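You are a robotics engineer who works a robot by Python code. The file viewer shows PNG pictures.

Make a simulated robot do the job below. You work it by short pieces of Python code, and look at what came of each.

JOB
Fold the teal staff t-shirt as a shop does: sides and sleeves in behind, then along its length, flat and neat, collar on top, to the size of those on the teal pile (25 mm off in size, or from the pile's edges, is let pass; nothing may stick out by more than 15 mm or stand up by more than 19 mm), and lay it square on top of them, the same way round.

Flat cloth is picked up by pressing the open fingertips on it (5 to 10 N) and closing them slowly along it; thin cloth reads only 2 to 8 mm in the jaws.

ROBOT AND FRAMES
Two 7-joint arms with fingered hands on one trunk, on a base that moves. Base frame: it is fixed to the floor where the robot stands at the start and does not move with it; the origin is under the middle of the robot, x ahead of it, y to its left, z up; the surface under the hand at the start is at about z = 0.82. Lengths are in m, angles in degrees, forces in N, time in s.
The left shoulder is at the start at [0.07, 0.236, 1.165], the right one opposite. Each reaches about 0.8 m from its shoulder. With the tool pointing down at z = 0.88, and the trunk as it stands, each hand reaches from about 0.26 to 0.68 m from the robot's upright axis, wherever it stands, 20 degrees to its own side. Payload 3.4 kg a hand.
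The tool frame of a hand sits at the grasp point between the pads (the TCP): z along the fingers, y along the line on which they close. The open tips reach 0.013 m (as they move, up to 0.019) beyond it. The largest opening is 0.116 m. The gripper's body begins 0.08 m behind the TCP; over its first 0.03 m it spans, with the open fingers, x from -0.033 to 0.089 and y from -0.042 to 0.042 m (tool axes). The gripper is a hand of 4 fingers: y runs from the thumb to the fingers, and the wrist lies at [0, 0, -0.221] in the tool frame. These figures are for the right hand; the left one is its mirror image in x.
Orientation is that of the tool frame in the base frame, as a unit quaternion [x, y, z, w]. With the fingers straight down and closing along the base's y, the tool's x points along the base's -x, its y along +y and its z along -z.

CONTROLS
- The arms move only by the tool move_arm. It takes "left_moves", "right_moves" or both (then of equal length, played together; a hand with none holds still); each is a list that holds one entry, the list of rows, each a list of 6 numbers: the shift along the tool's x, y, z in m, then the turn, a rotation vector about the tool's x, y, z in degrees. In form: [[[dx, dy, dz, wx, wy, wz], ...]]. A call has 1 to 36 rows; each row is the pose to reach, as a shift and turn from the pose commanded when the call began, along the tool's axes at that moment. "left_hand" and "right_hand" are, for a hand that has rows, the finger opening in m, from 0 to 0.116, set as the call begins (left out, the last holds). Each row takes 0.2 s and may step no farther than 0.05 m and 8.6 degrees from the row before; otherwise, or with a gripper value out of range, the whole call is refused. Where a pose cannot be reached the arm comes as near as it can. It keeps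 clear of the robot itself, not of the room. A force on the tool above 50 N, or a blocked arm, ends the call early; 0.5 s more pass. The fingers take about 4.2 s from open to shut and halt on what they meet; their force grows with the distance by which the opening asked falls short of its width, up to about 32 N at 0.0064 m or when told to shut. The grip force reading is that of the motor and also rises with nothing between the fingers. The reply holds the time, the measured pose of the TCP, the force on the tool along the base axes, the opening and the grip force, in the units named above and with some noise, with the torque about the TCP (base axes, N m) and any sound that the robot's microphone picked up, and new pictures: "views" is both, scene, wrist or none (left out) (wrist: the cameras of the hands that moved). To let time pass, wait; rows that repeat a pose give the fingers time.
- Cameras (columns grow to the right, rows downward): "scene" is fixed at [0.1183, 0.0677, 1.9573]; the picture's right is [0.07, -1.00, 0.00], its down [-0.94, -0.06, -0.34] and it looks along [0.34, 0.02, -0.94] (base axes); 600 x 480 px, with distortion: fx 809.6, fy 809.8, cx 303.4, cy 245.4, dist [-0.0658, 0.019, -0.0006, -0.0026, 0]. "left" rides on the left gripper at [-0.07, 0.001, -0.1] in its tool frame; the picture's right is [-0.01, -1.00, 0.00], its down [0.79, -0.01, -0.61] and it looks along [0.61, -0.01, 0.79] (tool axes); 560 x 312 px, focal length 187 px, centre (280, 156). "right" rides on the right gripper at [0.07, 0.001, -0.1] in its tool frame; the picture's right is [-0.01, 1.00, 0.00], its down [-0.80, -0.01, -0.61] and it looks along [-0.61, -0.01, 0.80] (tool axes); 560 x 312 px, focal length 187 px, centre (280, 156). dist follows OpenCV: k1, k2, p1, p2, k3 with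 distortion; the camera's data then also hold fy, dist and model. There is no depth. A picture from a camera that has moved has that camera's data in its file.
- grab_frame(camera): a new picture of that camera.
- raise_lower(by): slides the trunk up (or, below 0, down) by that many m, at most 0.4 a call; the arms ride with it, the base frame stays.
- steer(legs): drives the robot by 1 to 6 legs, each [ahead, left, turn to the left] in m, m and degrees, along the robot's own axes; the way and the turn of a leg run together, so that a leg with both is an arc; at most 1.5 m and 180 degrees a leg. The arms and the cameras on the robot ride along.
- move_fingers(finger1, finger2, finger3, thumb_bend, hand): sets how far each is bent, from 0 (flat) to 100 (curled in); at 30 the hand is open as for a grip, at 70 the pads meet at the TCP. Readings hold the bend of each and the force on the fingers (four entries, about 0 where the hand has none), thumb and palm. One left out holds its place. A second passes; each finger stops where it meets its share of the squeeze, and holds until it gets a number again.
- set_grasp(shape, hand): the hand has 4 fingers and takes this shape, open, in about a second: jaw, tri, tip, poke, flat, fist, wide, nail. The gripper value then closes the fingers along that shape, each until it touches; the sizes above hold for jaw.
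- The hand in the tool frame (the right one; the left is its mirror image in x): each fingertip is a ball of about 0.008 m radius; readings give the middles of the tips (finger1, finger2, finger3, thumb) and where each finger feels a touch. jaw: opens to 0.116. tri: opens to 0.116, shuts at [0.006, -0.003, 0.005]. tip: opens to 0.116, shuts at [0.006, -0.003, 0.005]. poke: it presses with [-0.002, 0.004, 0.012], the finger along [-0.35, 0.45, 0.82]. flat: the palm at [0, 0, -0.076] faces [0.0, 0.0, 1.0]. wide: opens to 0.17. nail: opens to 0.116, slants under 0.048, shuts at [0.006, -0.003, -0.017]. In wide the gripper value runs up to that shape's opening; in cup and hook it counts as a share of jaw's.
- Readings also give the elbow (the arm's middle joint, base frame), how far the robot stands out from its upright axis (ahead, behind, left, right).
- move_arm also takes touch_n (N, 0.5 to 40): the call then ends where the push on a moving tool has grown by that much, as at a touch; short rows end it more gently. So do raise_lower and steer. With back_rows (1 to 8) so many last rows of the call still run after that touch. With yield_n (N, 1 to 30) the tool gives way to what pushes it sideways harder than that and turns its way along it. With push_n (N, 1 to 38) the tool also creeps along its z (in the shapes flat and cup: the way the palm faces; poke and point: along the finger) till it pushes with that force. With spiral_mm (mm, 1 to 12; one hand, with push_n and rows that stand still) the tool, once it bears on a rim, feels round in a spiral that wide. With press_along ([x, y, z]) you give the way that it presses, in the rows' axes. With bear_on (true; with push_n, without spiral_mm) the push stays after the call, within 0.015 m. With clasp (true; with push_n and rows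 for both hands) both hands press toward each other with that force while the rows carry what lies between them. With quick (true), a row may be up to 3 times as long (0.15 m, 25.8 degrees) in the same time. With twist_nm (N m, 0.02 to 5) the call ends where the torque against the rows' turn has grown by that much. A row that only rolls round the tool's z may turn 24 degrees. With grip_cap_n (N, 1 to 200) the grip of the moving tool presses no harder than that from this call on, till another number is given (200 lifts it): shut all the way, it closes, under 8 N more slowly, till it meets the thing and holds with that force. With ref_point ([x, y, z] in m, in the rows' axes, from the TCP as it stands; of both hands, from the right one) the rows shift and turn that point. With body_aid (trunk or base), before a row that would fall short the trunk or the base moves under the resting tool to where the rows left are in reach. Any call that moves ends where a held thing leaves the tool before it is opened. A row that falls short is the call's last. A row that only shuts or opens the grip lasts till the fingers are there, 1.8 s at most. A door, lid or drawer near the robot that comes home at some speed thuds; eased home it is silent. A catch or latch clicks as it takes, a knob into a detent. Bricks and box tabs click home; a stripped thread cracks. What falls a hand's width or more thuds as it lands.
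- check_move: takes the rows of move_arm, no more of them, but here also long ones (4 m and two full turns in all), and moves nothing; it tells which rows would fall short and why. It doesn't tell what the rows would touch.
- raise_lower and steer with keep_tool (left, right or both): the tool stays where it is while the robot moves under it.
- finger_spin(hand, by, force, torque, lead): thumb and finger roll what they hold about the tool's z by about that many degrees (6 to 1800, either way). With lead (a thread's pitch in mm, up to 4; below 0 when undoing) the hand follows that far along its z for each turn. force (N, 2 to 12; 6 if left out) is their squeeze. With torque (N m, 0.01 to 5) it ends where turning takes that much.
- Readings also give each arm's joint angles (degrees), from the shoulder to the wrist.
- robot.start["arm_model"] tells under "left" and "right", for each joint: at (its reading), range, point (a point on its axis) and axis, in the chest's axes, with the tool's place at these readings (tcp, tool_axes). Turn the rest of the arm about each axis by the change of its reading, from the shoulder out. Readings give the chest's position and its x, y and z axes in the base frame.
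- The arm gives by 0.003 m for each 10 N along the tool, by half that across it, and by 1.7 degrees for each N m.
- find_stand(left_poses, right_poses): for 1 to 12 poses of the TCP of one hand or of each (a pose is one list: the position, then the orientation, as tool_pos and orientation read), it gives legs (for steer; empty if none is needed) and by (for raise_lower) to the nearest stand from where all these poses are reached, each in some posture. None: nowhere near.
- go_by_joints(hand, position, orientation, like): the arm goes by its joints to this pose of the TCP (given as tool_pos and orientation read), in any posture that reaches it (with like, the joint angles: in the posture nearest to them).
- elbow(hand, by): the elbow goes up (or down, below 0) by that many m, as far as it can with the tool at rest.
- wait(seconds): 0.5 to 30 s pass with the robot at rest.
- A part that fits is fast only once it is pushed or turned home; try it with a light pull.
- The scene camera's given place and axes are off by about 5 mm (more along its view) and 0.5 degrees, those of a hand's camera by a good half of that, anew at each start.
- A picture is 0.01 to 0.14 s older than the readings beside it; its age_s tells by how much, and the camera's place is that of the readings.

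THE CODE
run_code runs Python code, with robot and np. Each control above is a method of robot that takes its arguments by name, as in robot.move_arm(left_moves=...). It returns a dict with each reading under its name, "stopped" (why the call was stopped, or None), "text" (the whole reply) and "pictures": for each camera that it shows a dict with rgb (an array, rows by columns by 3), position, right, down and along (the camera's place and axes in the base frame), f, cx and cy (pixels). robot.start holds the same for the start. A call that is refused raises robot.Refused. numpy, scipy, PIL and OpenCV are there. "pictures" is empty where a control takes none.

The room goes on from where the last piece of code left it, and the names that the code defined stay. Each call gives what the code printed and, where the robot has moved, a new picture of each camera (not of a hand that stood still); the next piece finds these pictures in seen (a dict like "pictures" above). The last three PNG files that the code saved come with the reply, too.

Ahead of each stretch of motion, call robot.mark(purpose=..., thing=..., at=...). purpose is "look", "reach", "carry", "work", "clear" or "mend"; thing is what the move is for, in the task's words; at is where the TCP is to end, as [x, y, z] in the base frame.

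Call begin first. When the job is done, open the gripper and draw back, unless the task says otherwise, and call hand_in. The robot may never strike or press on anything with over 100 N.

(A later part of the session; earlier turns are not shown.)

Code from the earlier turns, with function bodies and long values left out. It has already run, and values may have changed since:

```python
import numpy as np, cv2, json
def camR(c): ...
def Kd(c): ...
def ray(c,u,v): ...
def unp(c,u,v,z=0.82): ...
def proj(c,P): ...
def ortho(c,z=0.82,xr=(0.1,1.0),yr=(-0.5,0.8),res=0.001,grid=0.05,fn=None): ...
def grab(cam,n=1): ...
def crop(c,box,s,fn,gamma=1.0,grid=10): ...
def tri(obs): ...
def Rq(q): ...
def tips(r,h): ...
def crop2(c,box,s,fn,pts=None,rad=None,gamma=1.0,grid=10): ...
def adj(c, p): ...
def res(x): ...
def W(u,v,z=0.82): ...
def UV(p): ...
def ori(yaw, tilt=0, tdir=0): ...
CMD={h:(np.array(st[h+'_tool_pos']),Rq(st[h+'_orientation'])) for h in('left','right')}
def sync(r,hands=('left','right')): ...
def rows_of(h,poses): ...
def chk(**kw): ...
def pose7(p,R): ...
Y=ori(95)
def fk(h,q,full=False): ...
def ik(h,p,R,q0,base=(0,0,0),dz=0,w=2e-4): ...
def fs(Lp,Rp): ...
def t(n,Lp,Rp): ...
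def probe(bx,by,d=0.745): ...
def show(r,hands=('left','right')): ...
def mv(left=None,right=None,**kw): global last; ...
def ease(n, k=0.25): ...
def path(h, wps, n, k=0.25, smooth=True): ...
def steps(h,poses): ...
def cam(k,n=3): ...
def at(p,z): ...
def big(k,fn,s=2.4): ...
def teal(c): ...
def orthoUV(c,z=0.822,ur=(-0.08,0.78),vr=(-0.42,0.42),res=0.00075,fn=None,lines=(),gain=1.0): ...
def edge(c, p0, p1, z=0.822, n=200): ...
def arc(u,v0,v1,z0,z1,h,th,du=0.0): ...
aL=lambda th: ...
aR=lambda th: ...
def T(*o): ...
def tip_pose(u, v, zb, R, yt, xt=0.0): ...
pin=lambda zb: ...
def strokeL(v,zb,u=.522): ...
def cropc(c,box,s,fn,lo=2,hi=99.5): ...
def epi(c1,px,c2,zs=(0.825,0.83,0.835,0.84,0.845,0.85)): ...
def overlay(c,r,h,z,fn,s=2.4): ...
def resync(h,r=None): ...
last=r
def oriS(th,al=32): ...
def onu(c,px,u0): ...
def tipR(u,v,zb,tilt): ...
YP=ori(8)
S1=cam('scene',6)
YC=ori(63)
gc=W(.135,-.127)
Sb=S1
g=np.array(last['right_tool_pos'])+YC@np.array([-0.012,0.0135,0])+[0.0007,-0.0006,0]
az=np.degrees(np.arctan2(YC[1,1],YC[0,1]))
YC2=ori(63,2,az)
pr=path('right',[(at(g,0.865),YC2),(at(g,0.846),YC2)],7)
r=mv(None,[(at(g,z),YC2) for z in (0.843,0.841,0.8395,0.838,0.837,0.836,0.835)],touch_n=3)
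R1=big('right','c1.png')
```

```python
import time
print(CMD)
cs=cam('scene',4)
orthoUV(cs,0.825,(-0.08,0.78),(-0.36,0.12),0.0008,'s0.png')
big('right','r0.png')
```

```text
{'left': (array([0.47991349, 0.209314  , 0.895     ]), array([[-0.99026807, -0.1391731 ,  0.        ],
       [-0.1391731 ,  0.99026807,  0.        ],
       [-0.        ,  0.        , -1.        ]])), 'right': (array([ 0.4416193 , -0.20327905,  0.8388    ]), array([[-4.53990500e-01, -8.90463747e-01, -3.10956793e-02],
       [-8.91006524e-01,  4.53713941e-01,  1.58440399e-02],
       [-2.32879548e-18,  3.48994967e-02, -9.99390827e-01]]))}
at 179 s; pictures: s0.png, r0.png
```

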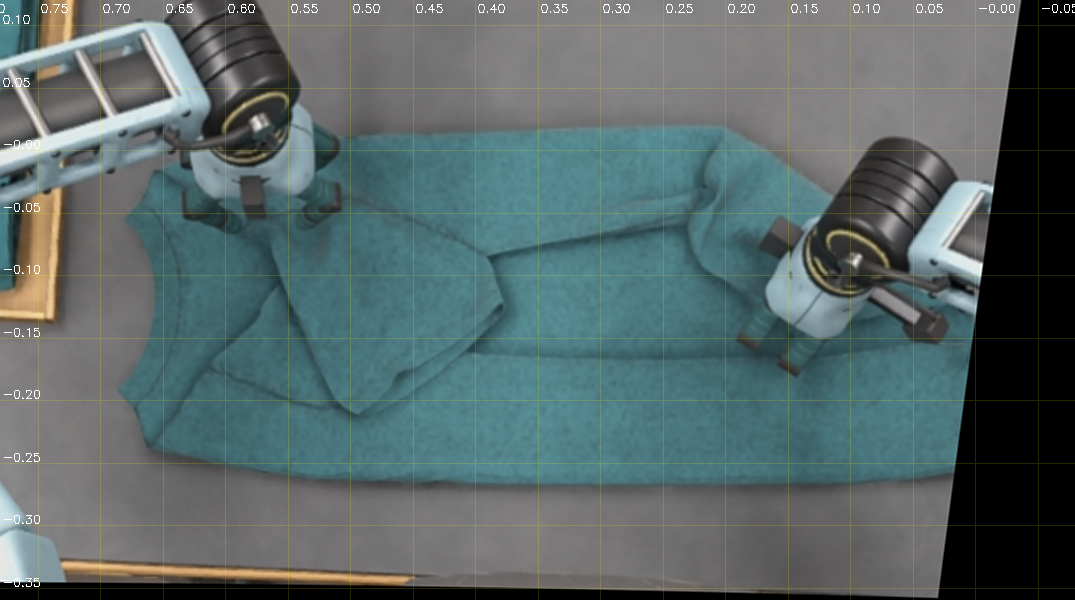

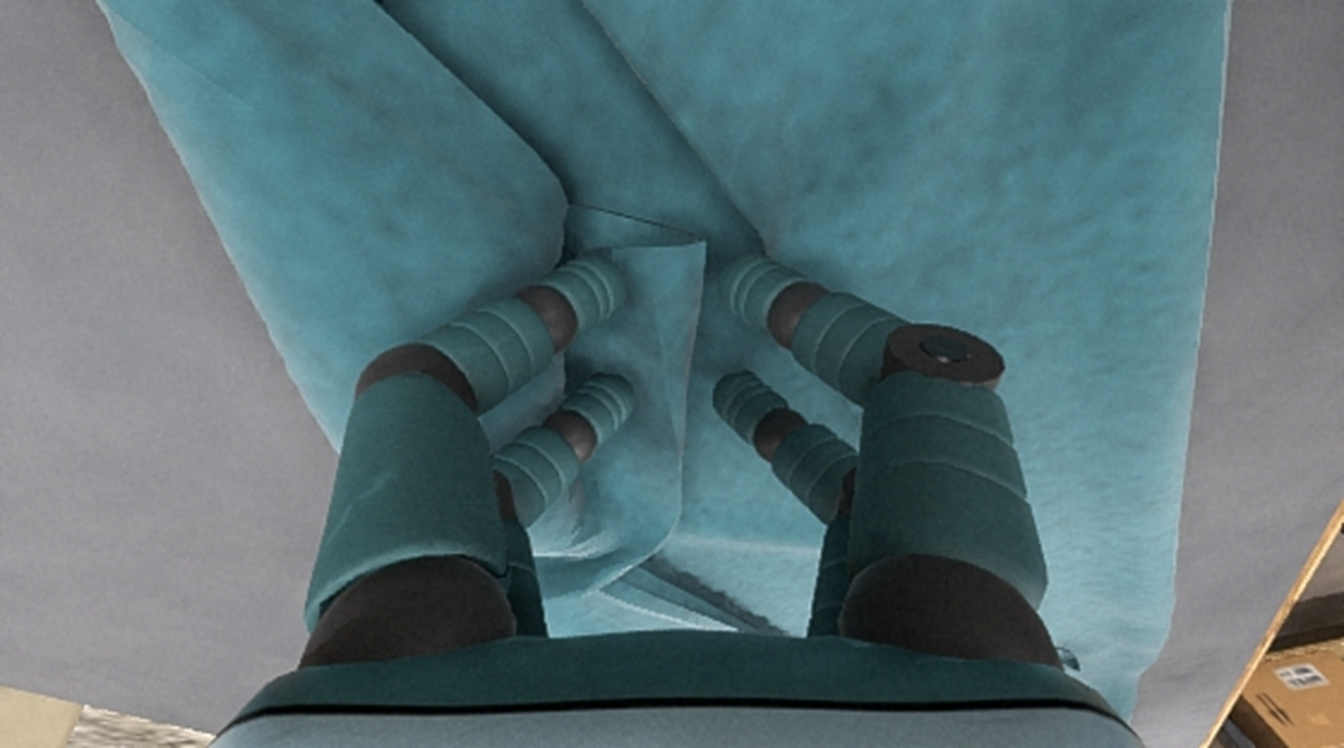

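```python
p0,R0=CMD['right']
ty=R0[:,1].copy(); ty[2]=0; ty/=np.linalg.norm(ty)
poses=[(p0-ty*min(0.011,0.0027*(i+1)),R0) for i in range(7)]
robot.mark(purpose='mend',thing='far hem corner of the teal t-shirt',at=list(map(float,poses[-1][0])))
r=mv(None,poses,right_hand=0)
show(r,('right',)); print(tips(r,'right'))
print(r['text'][:1500])
big('right','r0.png')
```

```text
t 181.4 stopped: None base [0.0283, 0.0021, 0.2] chest [0.0339, -0.0001, 1.2453]
  right [ 0.4511 -0.2077  0.8393] uv [ 0.147 -0.123] dcmd mm [-0.3  0.6  0.5] deg [ 0.1 -0.1 -0.2] F [0.0, -0.4, 3.1] gap 0.0 grip 31.9 ff [0.0, 0.1, 0.0, 0.0, 0.1, 0.1] q [76.5, 51.0, -107.0, 104.6, -104.4, 66.0, 84.9]
[[ 0.43474659 -0.22008858  0.83376201]
 [ 0.45063211 -0.18519174  0.83379914]
 [ 0.46579529 -0.19353589  0.83351067]
 [ 0.44820827 -0.22699955  0.8344487 ]]
clock: 181.4
left_tool_pos: [0.4794, 0.2097, 0.8931]
left_orientation: [-0.071, 0.998, 0.001, 0.002]
left_force: [-0.2, -0.3, -0.9]
left_mean force: [-0.05, -0.19, -0.72]
left_ft_torque: [0.06, -0.04, -0.02]
left_finger_gap: 0.04
left_finger_force: 0.0
left_shape: jaw
left_bend: [56.0, 56.0, 56.0, 56.0]
left_finger forces: [0.0, 0.0, 0.1, 0.1, 0.0, 0.0]
left_fingertips: [[-0.0189, 0.0287, 0.005], [0.0189, 0.0277, 0.0047], [0.0191, -0.0274, 0.0052], [-0.0187, -0.0284, 0.0036]]
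left_joint angles: [91.8, 48.7, -115.5, 104.7, -95.6, 66.4, -25.1]
left_elbow: [0.3, 0.425, 1.239]
right_tool_pos: [0.4511, -0.2077, 0.8393]
right_orientation: [-0.521, 0.853, 0.015, -0.008]
right_force: [0.0, -0.4, 3.1]
right_mean force: [0.01, -0.35, 3.49]
right_ft_torque: [0.01, -0.04, -0.02]
right_finger_gap: 0.0
right_finger_force: 31.9
right_shape: jaw
right_bend: [69.0, 68.0, 70.0, 70.0]
right_finger forces: [0.0, 0.1, 0.0, 0.0, 0.1, 0.1]
right_fingertips: [[0.0185, 0.0087, 0.0058], [-0.0198, 0.0105, 0.0059], [-0.0193, -0.0068, 0.0056], [0.0185, -0.0064, 0.0046]]
right_joint angles: [76.5, 51.0, -107.0, 104.6, -104.4, 66.0, 84.9]
right_elbow: [0.288, -0.431, 1.192]
right joints allow a turn about the tool's z of: [90.0, -260.0]
trunk travel left (down, up): [-0.752, 0.188]
robot x, y, heading: [0.0283, 0.0021, 0.2]
stands out: [0.54, 0.26, 0.5, 0.5]
chest position: [0.0339, -0.0001, 1.2453]
chest axes: [[1.0, 0.0029, -0.0024], [-0.0029, 1.0, -0.0001], [0.0024, 0.0001, 1.0]]
at 181 s; pictures: scene, right, r0.png
```

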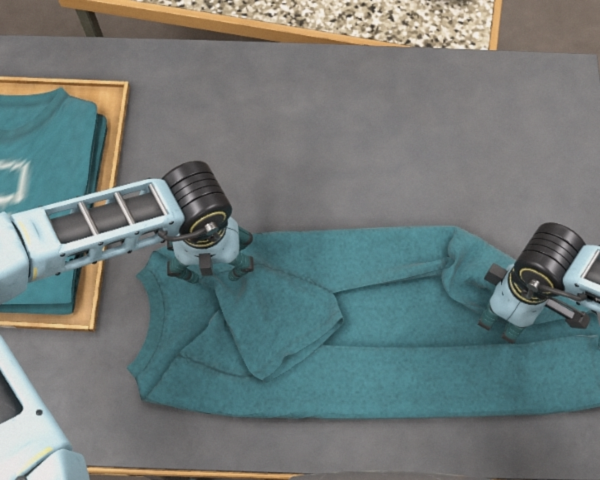

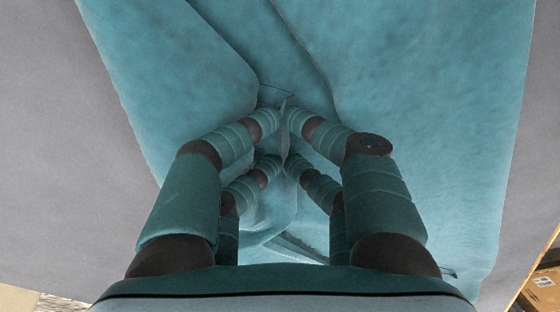

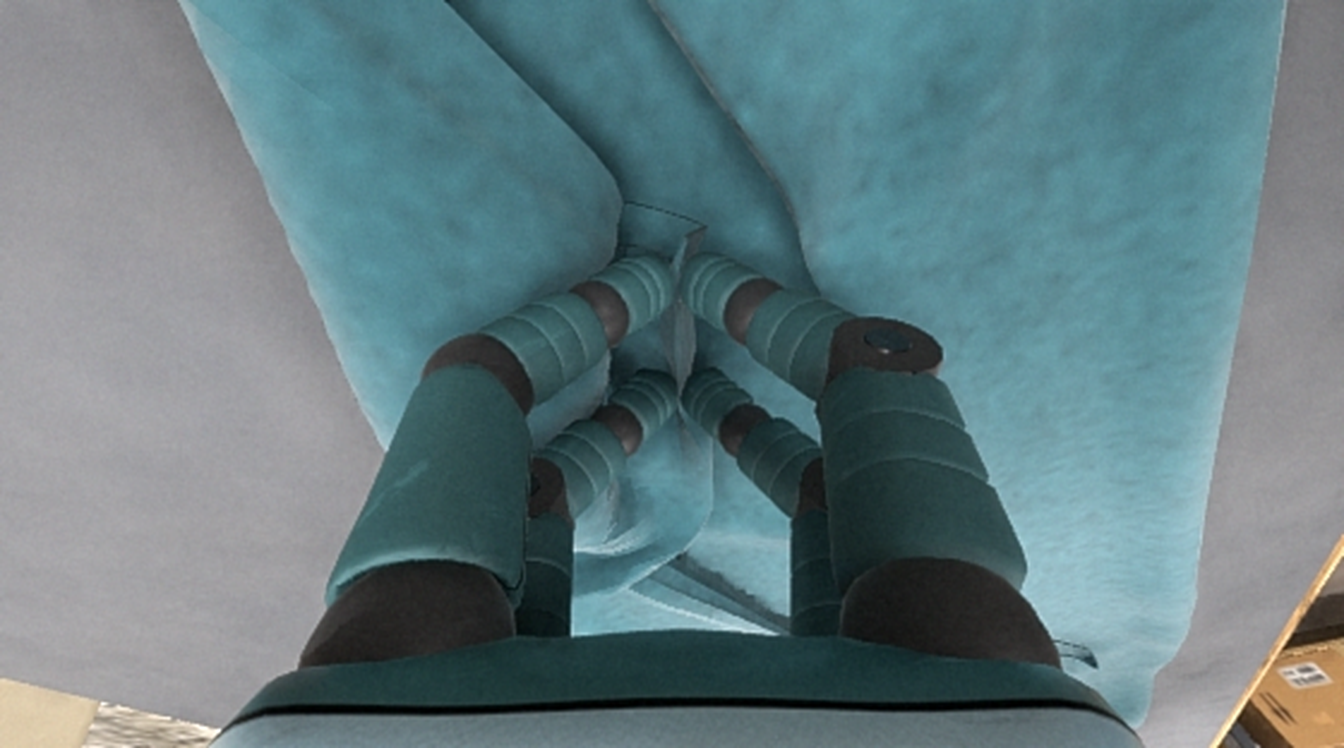

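```python
resync('right')
wps=[(W(0.140,-0.115,0.862),ori(66)),(W(0.115,-0.075,0.895),ori(76)),(W(0.085,-0.03,0.912),ori(86))]
P=path('right',wps,12)
print(steps('right',P))
robot.mark(purpose='mend',thing='far hem corner of the teal t-shirt',at=list(map(float,P[-1][0])))
r=mv(None,P)
show(r,('right',)); print(r['right_fingertips'])
cs=cam('scene',3)
orthoUV(cs,0.825,(-0.08,0.78),(-0.36,0.12),0.0008,'s0.png')
big('right','r0.png')
```

```text
(np.float64(0.033), np.float64(12.6))
Traceback (most recent call last):
  File "code71", line 6, in <module>
    r=mv(None,P)
  File "code14", line 13, in mv
    r=robot.move_arm(**a,**kw); last=r
Refused: row 4 steps farther than a row can; nothing moved
at 181 s; pictures: scene
```

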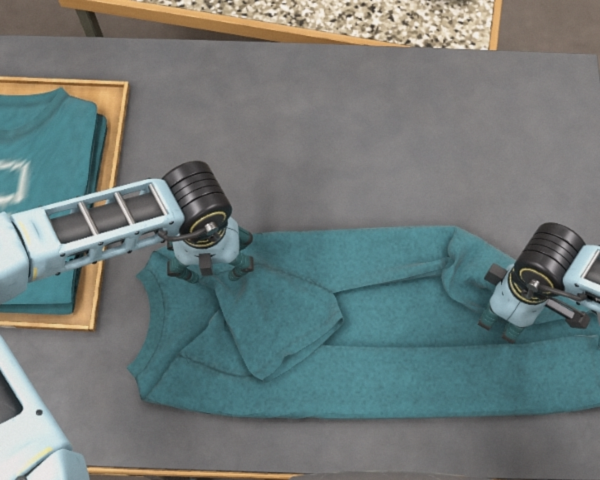

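```python
from scipy.spatial.transform import Rotation as Rot
print(CMD['right'])
for p,R in P: print(np.round(p,4),np.round(UV(p),3),np.round(Rot.from_matrix(R@ori(0).T).as_rotvec(degrees=True),1))
print(ease(12)); print(wps)
import dis
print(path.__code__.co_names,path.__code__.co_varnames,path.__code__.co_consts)
```

```text
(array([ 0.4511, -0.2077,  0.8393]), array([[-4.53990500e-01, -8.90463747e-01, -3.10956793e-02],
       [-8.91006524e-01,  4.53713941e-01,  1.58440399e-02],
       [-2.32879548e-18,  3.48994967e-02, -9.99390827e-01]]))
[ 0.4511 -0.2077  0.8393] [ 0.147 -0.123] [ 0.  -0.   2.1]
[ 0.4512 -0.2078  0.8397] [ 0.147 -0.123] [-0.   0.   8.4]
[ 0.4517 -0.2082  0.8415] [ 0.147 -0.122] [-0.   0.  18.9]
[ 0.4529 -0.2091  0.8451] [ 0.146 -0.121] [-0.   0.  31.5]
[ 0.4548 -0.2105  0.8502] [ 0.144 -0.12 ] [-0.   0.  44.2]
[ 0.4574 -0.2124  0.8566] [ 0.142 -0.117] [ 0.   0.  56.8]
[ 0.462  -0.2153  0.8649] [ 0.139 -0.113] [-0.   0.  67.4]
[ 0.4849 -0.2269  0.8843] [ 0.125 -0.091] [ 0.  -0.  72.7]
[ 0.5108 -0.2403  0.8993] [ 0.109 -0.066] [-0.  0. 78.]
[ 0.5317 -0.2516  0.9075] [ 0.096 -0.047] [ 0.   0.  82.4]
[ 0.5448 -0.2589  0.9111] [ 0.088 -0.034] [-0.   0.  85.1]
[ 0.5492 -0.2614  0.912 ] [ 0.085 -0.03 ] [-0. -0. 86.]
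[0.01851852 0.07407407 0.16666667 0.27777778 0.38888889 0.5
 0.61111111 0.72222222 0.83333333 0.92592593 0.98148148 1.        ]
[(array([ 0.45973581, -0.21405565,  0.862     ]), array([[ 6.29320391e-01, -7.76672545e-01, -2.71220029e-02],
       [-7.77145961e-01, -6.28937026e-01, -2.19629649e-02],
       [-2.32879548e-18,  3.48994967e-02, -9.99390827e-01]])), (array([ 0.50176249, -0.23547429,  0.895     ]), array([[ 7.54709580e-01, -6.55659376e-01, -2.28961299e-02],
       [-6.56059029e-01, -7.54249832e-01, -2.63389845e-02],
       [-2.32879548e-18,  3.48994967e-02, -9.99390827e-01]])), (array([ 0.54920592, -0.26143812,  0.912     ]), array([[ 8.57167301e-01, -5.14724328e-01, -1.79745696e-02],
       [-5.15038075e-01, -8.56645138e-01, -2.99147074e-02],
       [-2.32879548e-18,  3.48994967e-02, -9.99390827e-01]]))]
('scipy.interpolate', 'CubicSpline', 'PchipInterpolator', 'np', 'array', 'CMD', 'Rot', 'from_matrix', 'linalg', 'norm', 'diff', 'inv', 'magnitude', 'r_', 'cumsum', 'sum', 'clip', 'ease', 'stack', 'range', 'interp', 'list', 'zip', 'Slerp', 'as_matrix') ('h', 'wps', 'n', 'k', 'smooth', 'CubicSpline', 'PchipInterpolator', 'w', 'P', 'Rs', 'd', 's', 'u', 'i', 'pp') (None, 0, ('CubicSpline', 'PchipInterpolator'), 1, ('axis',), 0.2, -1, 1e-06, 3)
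at 181 s; pictures: none, as the robot has not moved
```

```python
import types
G=globals()
used=set()
for k,f in list(G.items()):
    if isinstance(f,types.FunctionType) and f.__globals__ is G:
        def names(c):
            s=set(c.co_names)
            for x in c.co_consts:
                if isinstance(x,types.CodeType): s|=names(x)
            return s
        ns={n for n in names(f.__code__) if n in G and not isinstance(G[n],(types.FunctionType,types.ModuleType,type))}
        if ns: print(k,sorted(ns))
        used|=ns
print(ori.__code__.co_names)
R0=np.diag([-1.,1.,-1.])
print(np.round(ori(95)-Y,6)); print(np.round(ori(8)-YP,6))
```

```text
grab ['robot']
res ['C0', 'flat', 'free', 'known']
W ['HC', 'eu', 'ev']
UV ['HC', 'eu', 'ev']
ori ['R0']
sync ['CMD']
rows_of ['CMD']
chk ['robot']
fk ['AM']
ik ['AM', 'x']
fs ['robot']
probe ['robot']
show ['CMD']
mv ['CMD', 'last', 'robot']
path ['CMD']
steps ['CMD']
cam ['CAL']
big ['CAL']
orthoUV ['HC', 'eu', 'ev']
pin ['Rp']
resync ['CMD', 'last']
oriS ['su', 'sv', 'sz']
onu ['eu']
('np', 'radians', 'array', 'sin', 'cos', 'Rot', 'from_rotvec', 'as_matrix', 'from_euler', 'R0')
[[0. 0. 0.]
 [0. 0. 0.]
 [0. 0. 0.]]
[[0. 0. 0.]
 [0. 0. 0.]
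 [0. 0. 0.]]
at 181 s; pictures: none, as the robot has not moved
```

```python
wps=[(W(0.140,-0.115,0.862),ori(66)),(W(0.115,-0.075,0.895),ori(76)),(W(0.085,-0.03,0.912),ori(86))]
P=path('right',wps,12)
print(steps('right',P))
robot.mark(purpose='mend',thing='far hem corner of the teal t-shirt',at=list(map(float,P[-1][0])))
r=mv(None,P)
show(r,('right',)); print(r['right_fingertips'])
cs=cam('scene',3)
orthoUV(cs,0.825,(-0.08,0.78),(-0.36,0.12),0.0008,'s0.png')
big('right','r0.png')
```

```text
(np.float64(0.016), np.float64(2.7))
t 184.3 stopped: None base [0.0283, 0.0021, 0.2] chest [0.0347, -0.0003, 1.2453]
  right [ 0.5487 -0.2615  0.9111] uv [ 0.085 -0.031] dcmd mm [-0.5 -0.1 -0.9] deg [-0.  -0.2 -0.1] F [-0.7, 0.1, -0.1] gap 0.0 grip 31.9 ff [0.0, 0.0, 0.0, 0.0, 0.0, 0.1] q [83.7, 49.2, -100.8, 87.4, -93.8, 73.9, 43.5]
[[0.0185, 0.0087, 0.0058], [-0.0187, 0.009, 0.0055], [-0.0193, -0.0068, 0.0056], [0.0185, -0.0064, 0.0046]]
at 185 s; pictures: scene, right, s0.png, r0.png
```

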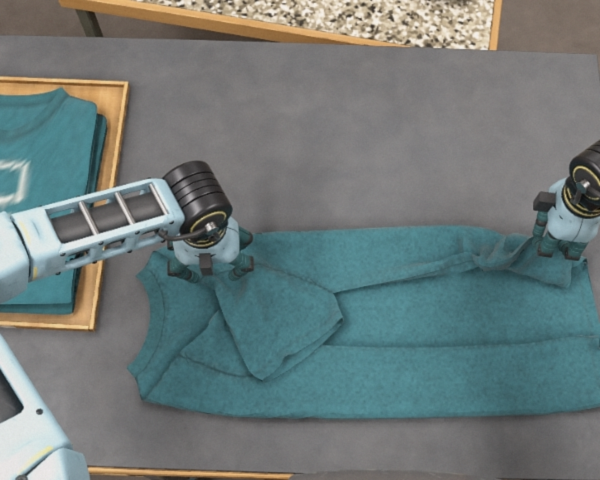

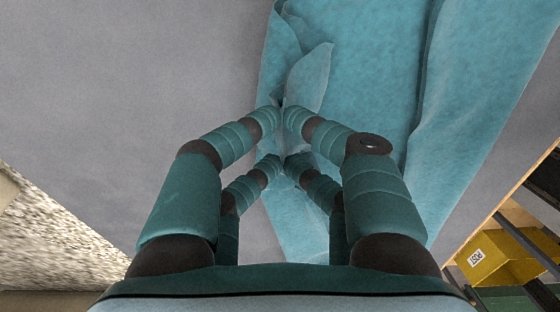

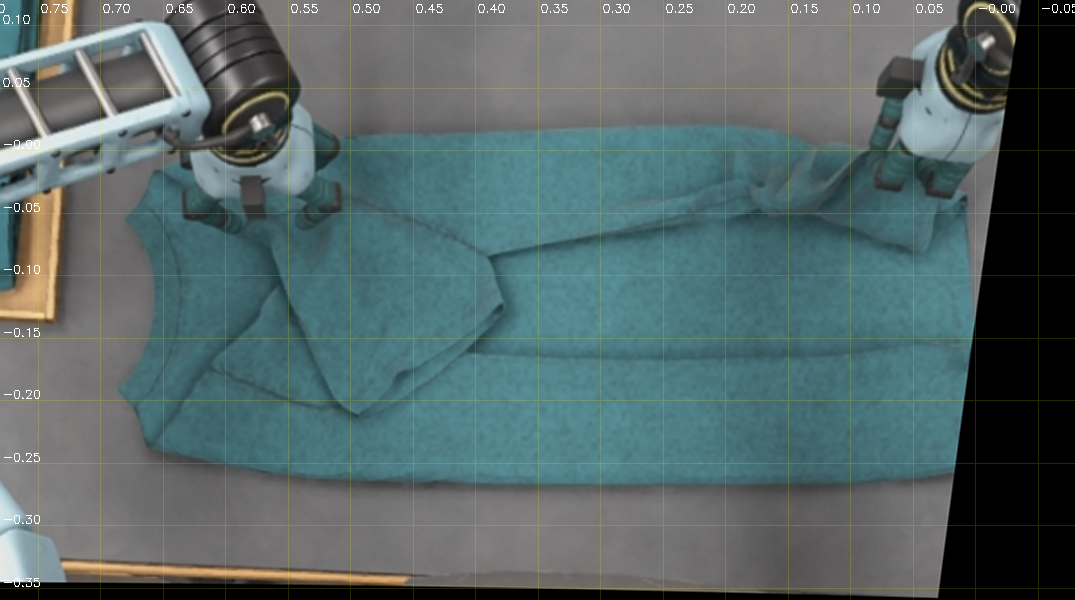

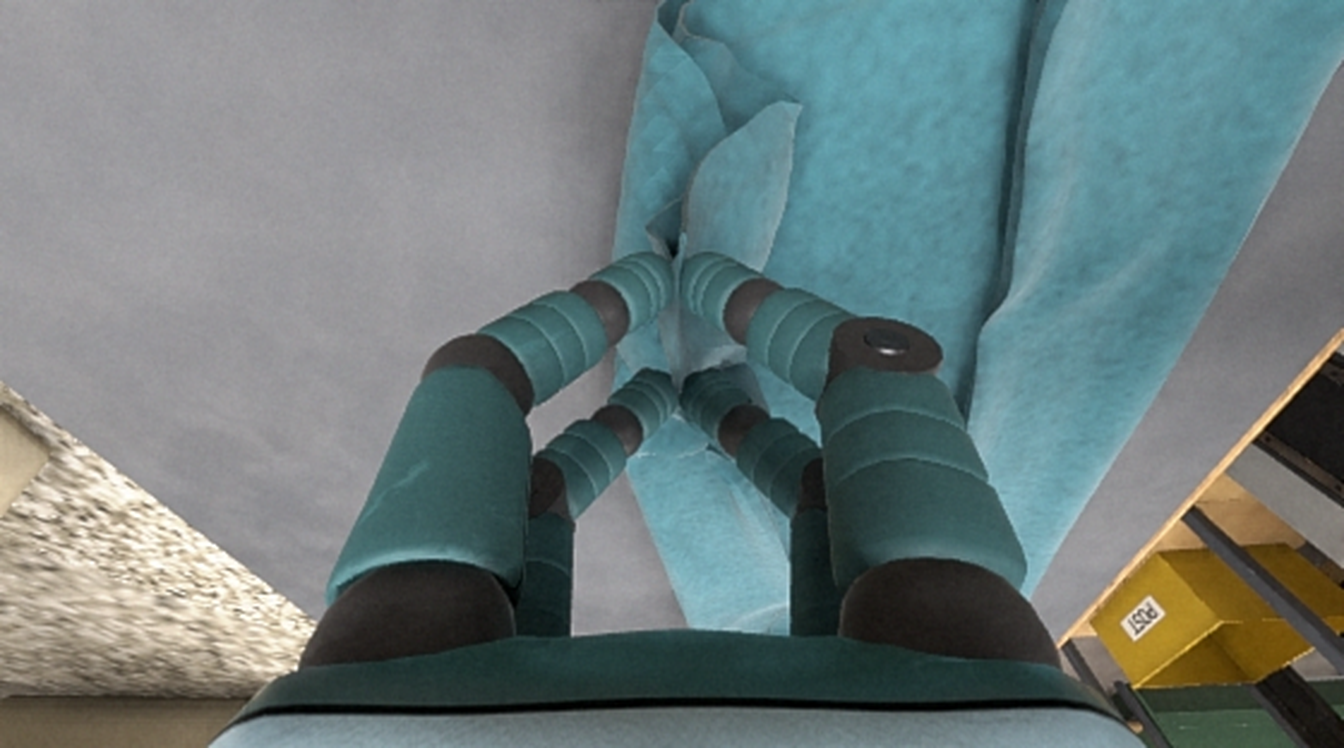

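```python
cs=cam('scene',6); cr=cam('right',6); cl=cam('left',4)
cropc(cs,(440,195,600,325),7,'s0.png')
cropc(cr,(200,0,400,220),5,'r0.png')
T((cs,(568,288)),(cr,(333,43)))
```

```text
[ 0.0422 -0.0826] z 0.8277 [[-0.4, -0.3], [0.6, -0.8]]
at 185 s; pictures: s0.png, r0.png
```

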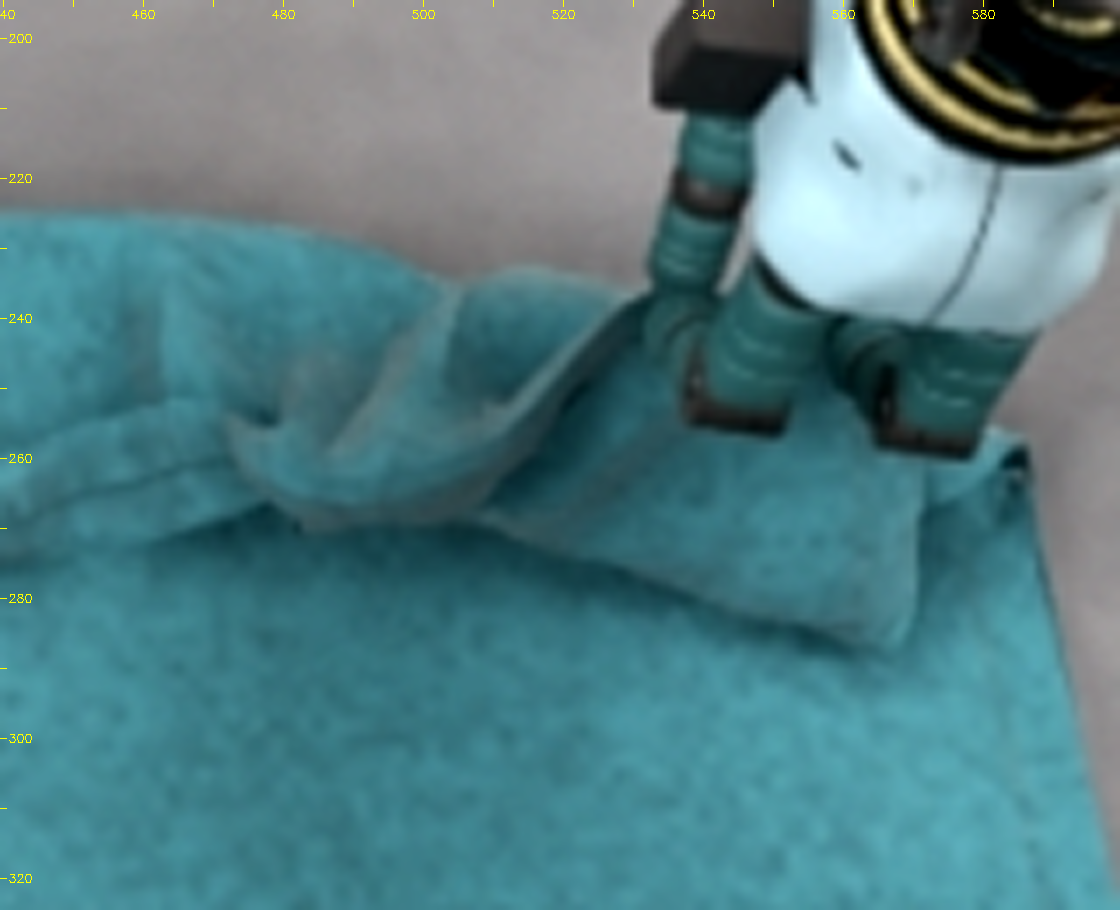

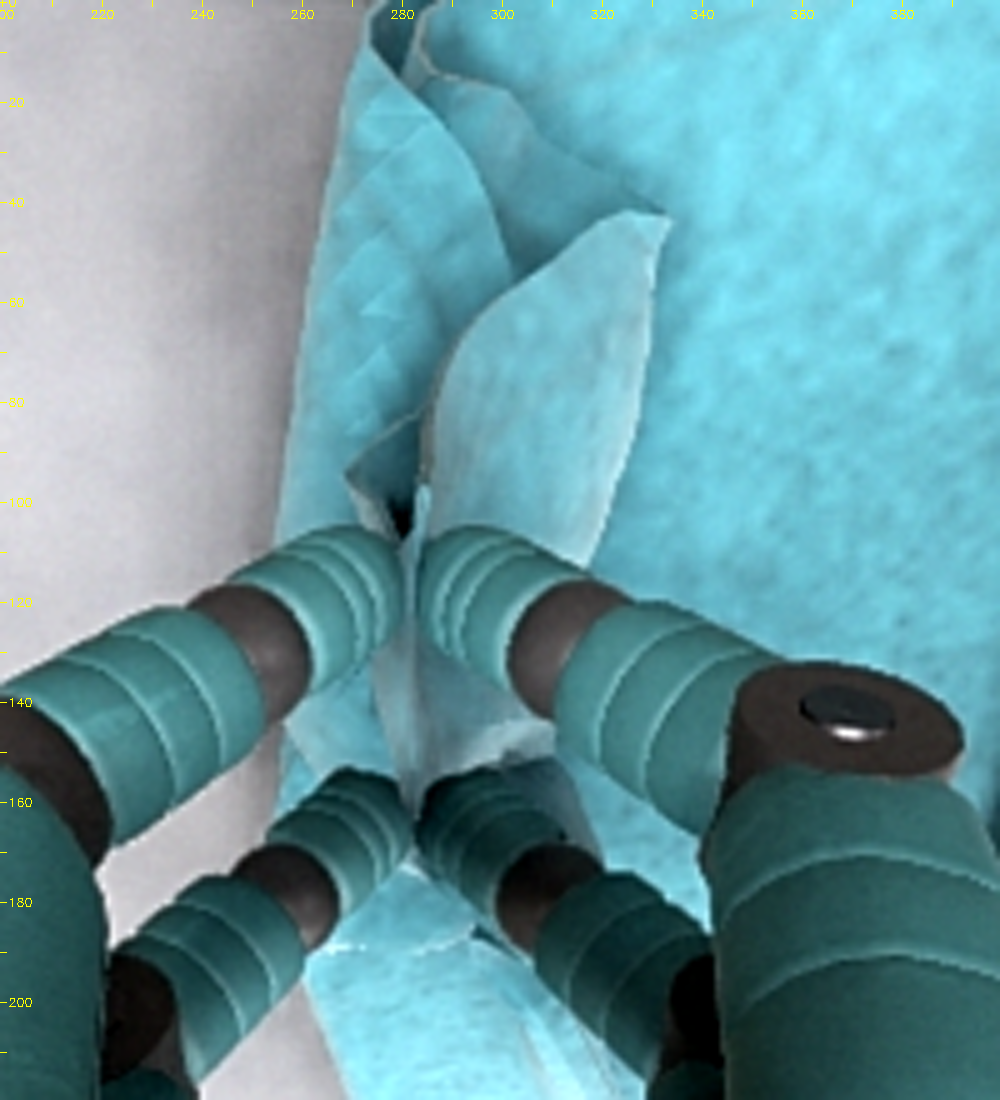

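```python
wps=[(W(0.068,0.005,0.920),ori(92)),(W(0.056,0.045,0.915),ori(98))]
P=path('right',wps,9)
print(steps('right',P))
robot.mark(purpose='mend',thing='far hem corner of the teal t-shirt',at=list(map(float,P[-1][0])))
r=mv(None,P)
show(r,('right',)); print(r['right_fingertips'])
cs=cam('scene',4)
orthoUV(cs,0.825,(-0.08,0.78),(-0.36,0.12),0.0008,'s0.png')
cropc(cs,(380,170,600,325),5,'s1.png')
big('right','r0.png')
```

```text
(np.float64(0.012), np.float64(1.8))
t 187.5 stopped: None base [0.0283, 0.0021, 0.2] chest [0.035, -0.0002, 1.2453]
  right [ 0.626  -0.2838  0.9139] uv [0.056 0.045] dcmd mm [-0.4 -0.  -1.1] deg [ 0.3 -0.2  0. ] F [-0.6, 0.1, -0.7] gap 0.0 grip 31.5 ff [0.0, 0.0, 0.1, 0.0, 0.0, 0.1] q [82.1, 35.7, -97.7, 57.8, -88.8, 75.7, 14.6]
[[0.0185, 0.0087, 0.0058], [-0.0187, 0.009, 0.0055], [-0.0193, -0.0068, 0.0056], [0.0191, -0.0059, 0.0048]]
at 187 s; pictures: scene, right, s0.png, s1.png, r0.png
```

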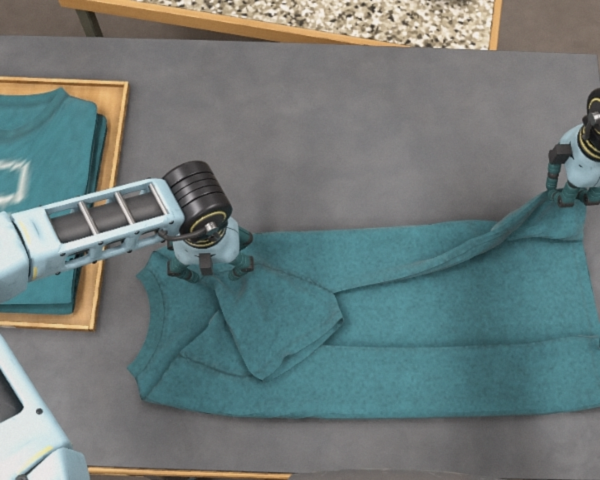

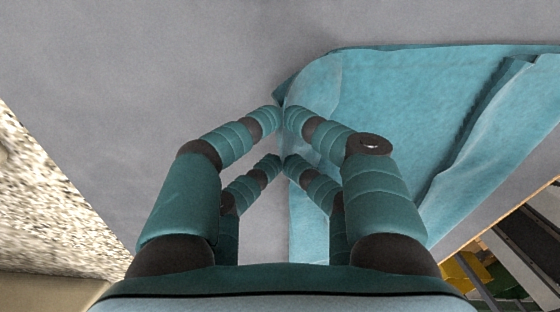

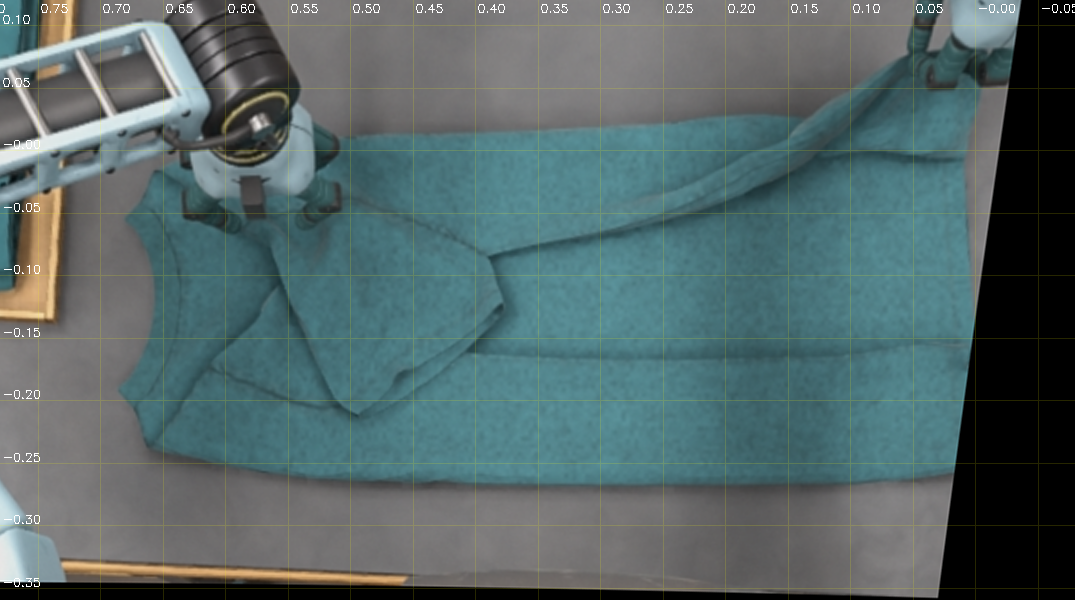

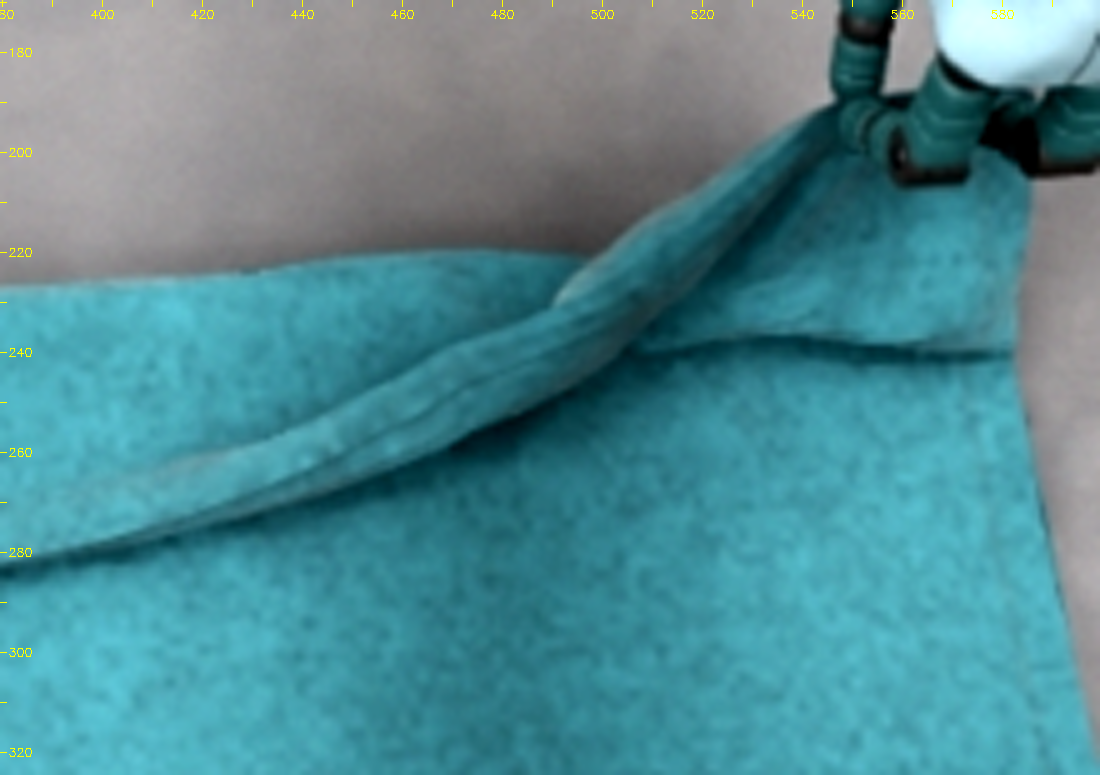

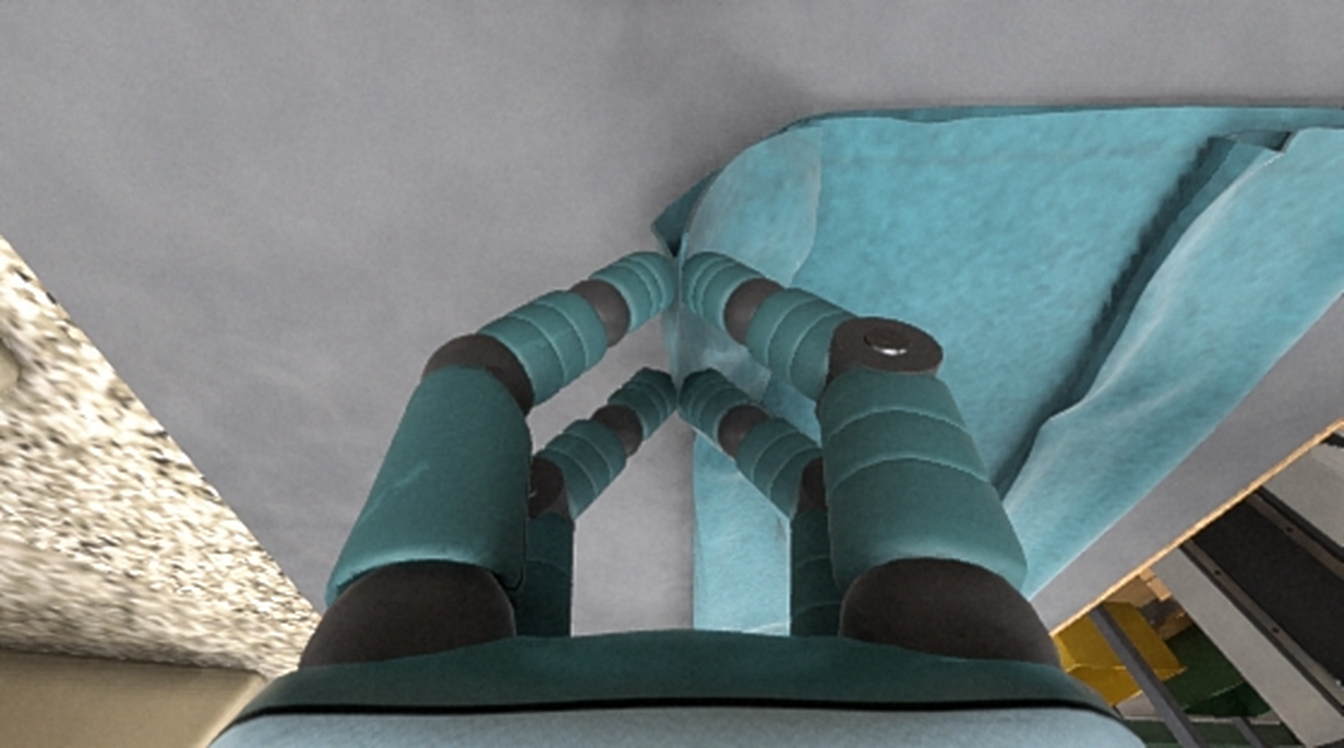

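```python
wps=[(W(0.059,0.040,0.932),ori(98)),(W(0.051,0.014,0.931),ori(97,6,5)),(W(0.036,-0.02,0.897),ori(96,15,5)),(W(0.028,-0.048,0.869),ori(95,22,5)),(W(0.024,-0.068,0.849),ori(95,25,5))]
P=path('right',wps,16)
print(steps('right',P))
robot.mark(purpose='mend',thing='far hem corner of the teal t-shirt',at=list(map(float,P[-1][0])))
r=mv(None,P)
show(r,('right',)); print(r['right_fingertips'])
cs=cam('scene',4)
orthoUV(cs,0.825,(-0.08,0.78),(-0.36,0.12),0.0008,'s0.png')
cropc(cs,(380,170,600,325),5,'s1.png')
big('right','r0.png')
```

```text
(np.float64(0.014), np.float64(2.6))
t 191.0 stopped: None base [0.0283, 0.0021, 0.2] chest [0.034, -0.0007, 1.247]
  right [ 0.5164 -0.3254  0.8475] uv [ 0.024 -0.068] dcmd mm [-0.3  0.1 -1.5] deg [ 0.2 -0.1 -0.1] F [0.2, 1.7, 0.5] gap 0.0 grip 31.6 ff [0.0, 0.0, 0.0, 0.1, 0.0, 0.0] q [71.9, 71.5, -105.8, 107.6, -129.3, 42.2, 50.8]
[[0.0185, 0.0087, 0.0058], [-0.0191, 0.0096, 0.0044], [-0.0193, -0.0068, 0.0056], [0.0195, -0.0074, 0.0051]]
at 195 s; pictures: scene, right, s0.png, s1.png, r0.png
```

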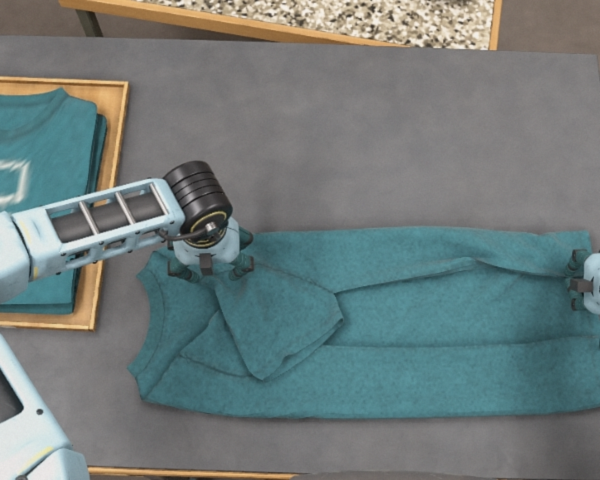

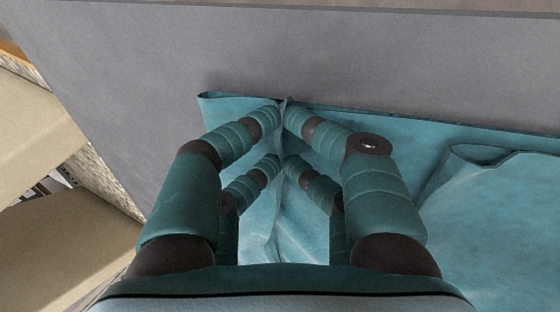

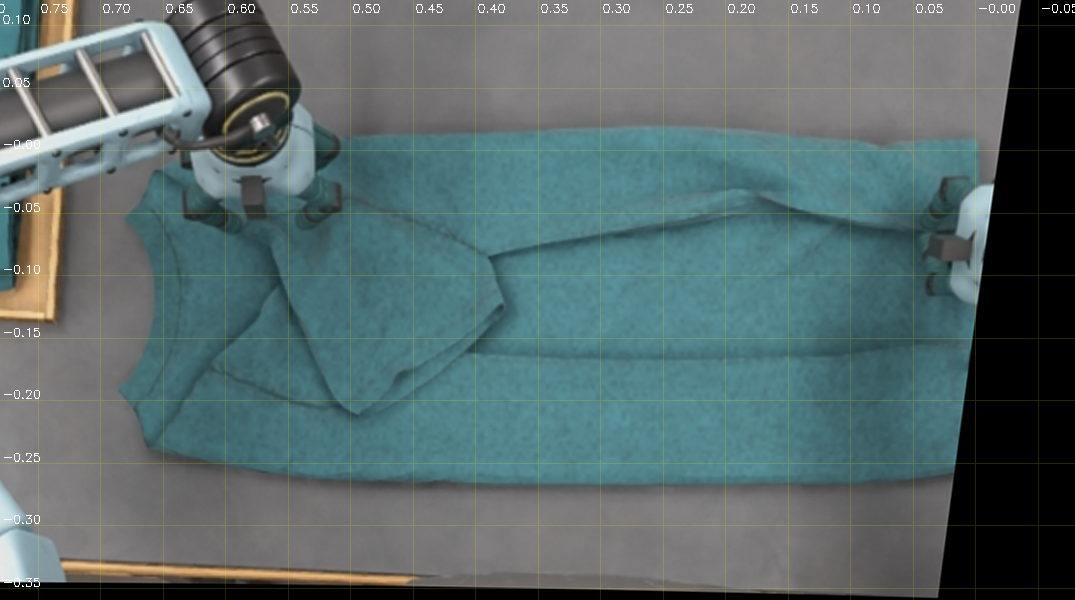

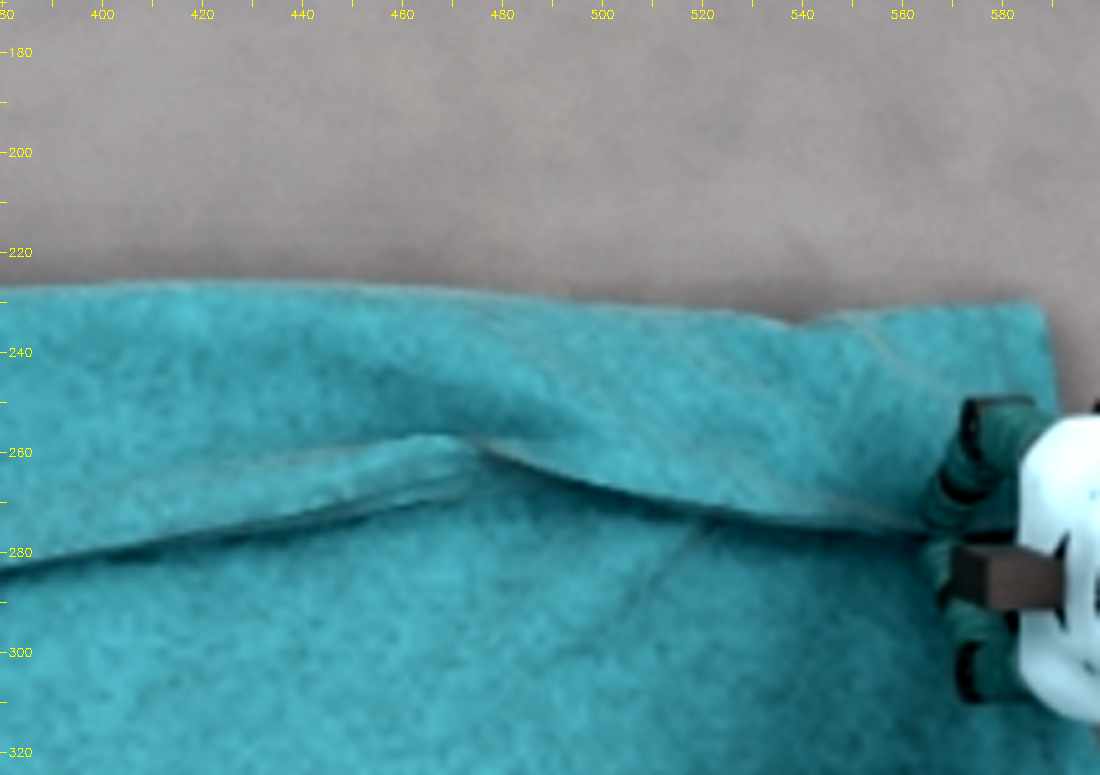

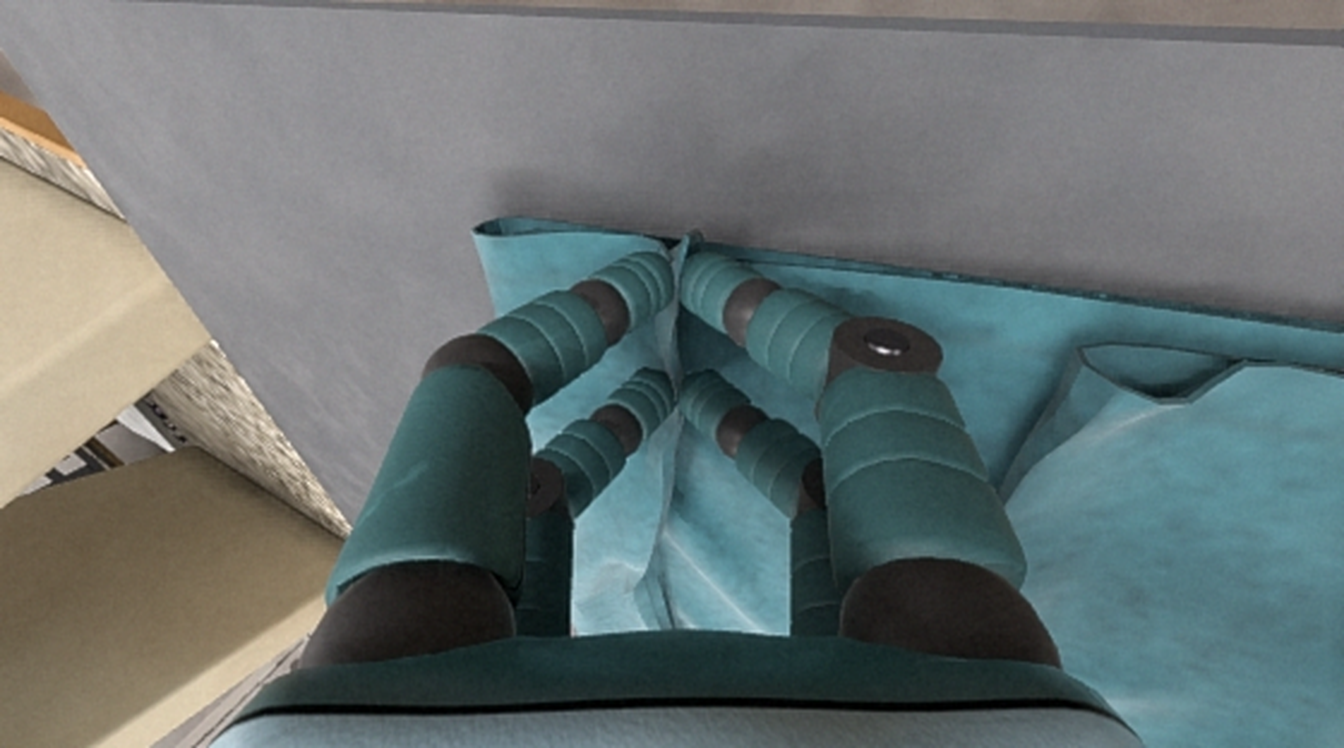

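```python
wps=[(W(0.010,-0.073,0.852),ori(95,25,5))]
P=path('right',wps,5)
robot.mark(purpose='mend',thing='far side flap of the teal t-shirt',at=list(map(float,P[-1][0])))
r=mv(None,P)
show(r,('right',)); print(r['right_fingertips'])
cs=cam('scene',4)
orthoUV(cs,0.825,(-0.08,0.78),(-0.36,0.12),0.0008,'s0.png')
cropc(cs,(380,170,600,325),5,'s1.png')
big('right','r0.png')
```

```text
t 197.3 stopped: None base [0.0283, 0.0021, 0.2] chest [0.034, -0.0007, 1.247]
  right [ 0.5127 -0.3401  0.8507] uv [ 0.01  -0.073] dcmd mm [-0.2 -0.2 -1.3] deg [ 0.2 -0.1 -0.1] F [0.1, 2.2, 0.2] gap 0.0 grip 32.3 ff [0.0, 0.0, 0.1, 0.1, 0.0, 0.0] q [72.1, 74.0, -105.7, 107.8, -127.4, 41.2, 47.6]
[[0.0185, 0.0087, 0.0058], [-0.0191, 0.0096, 0.0044], [-0.0193, -0.0068, 0.0056], [0.0195, -0.0074, 0.0051]]
at 202 s; pictures: scene, right, s0.png, s1.png, r0.png
```

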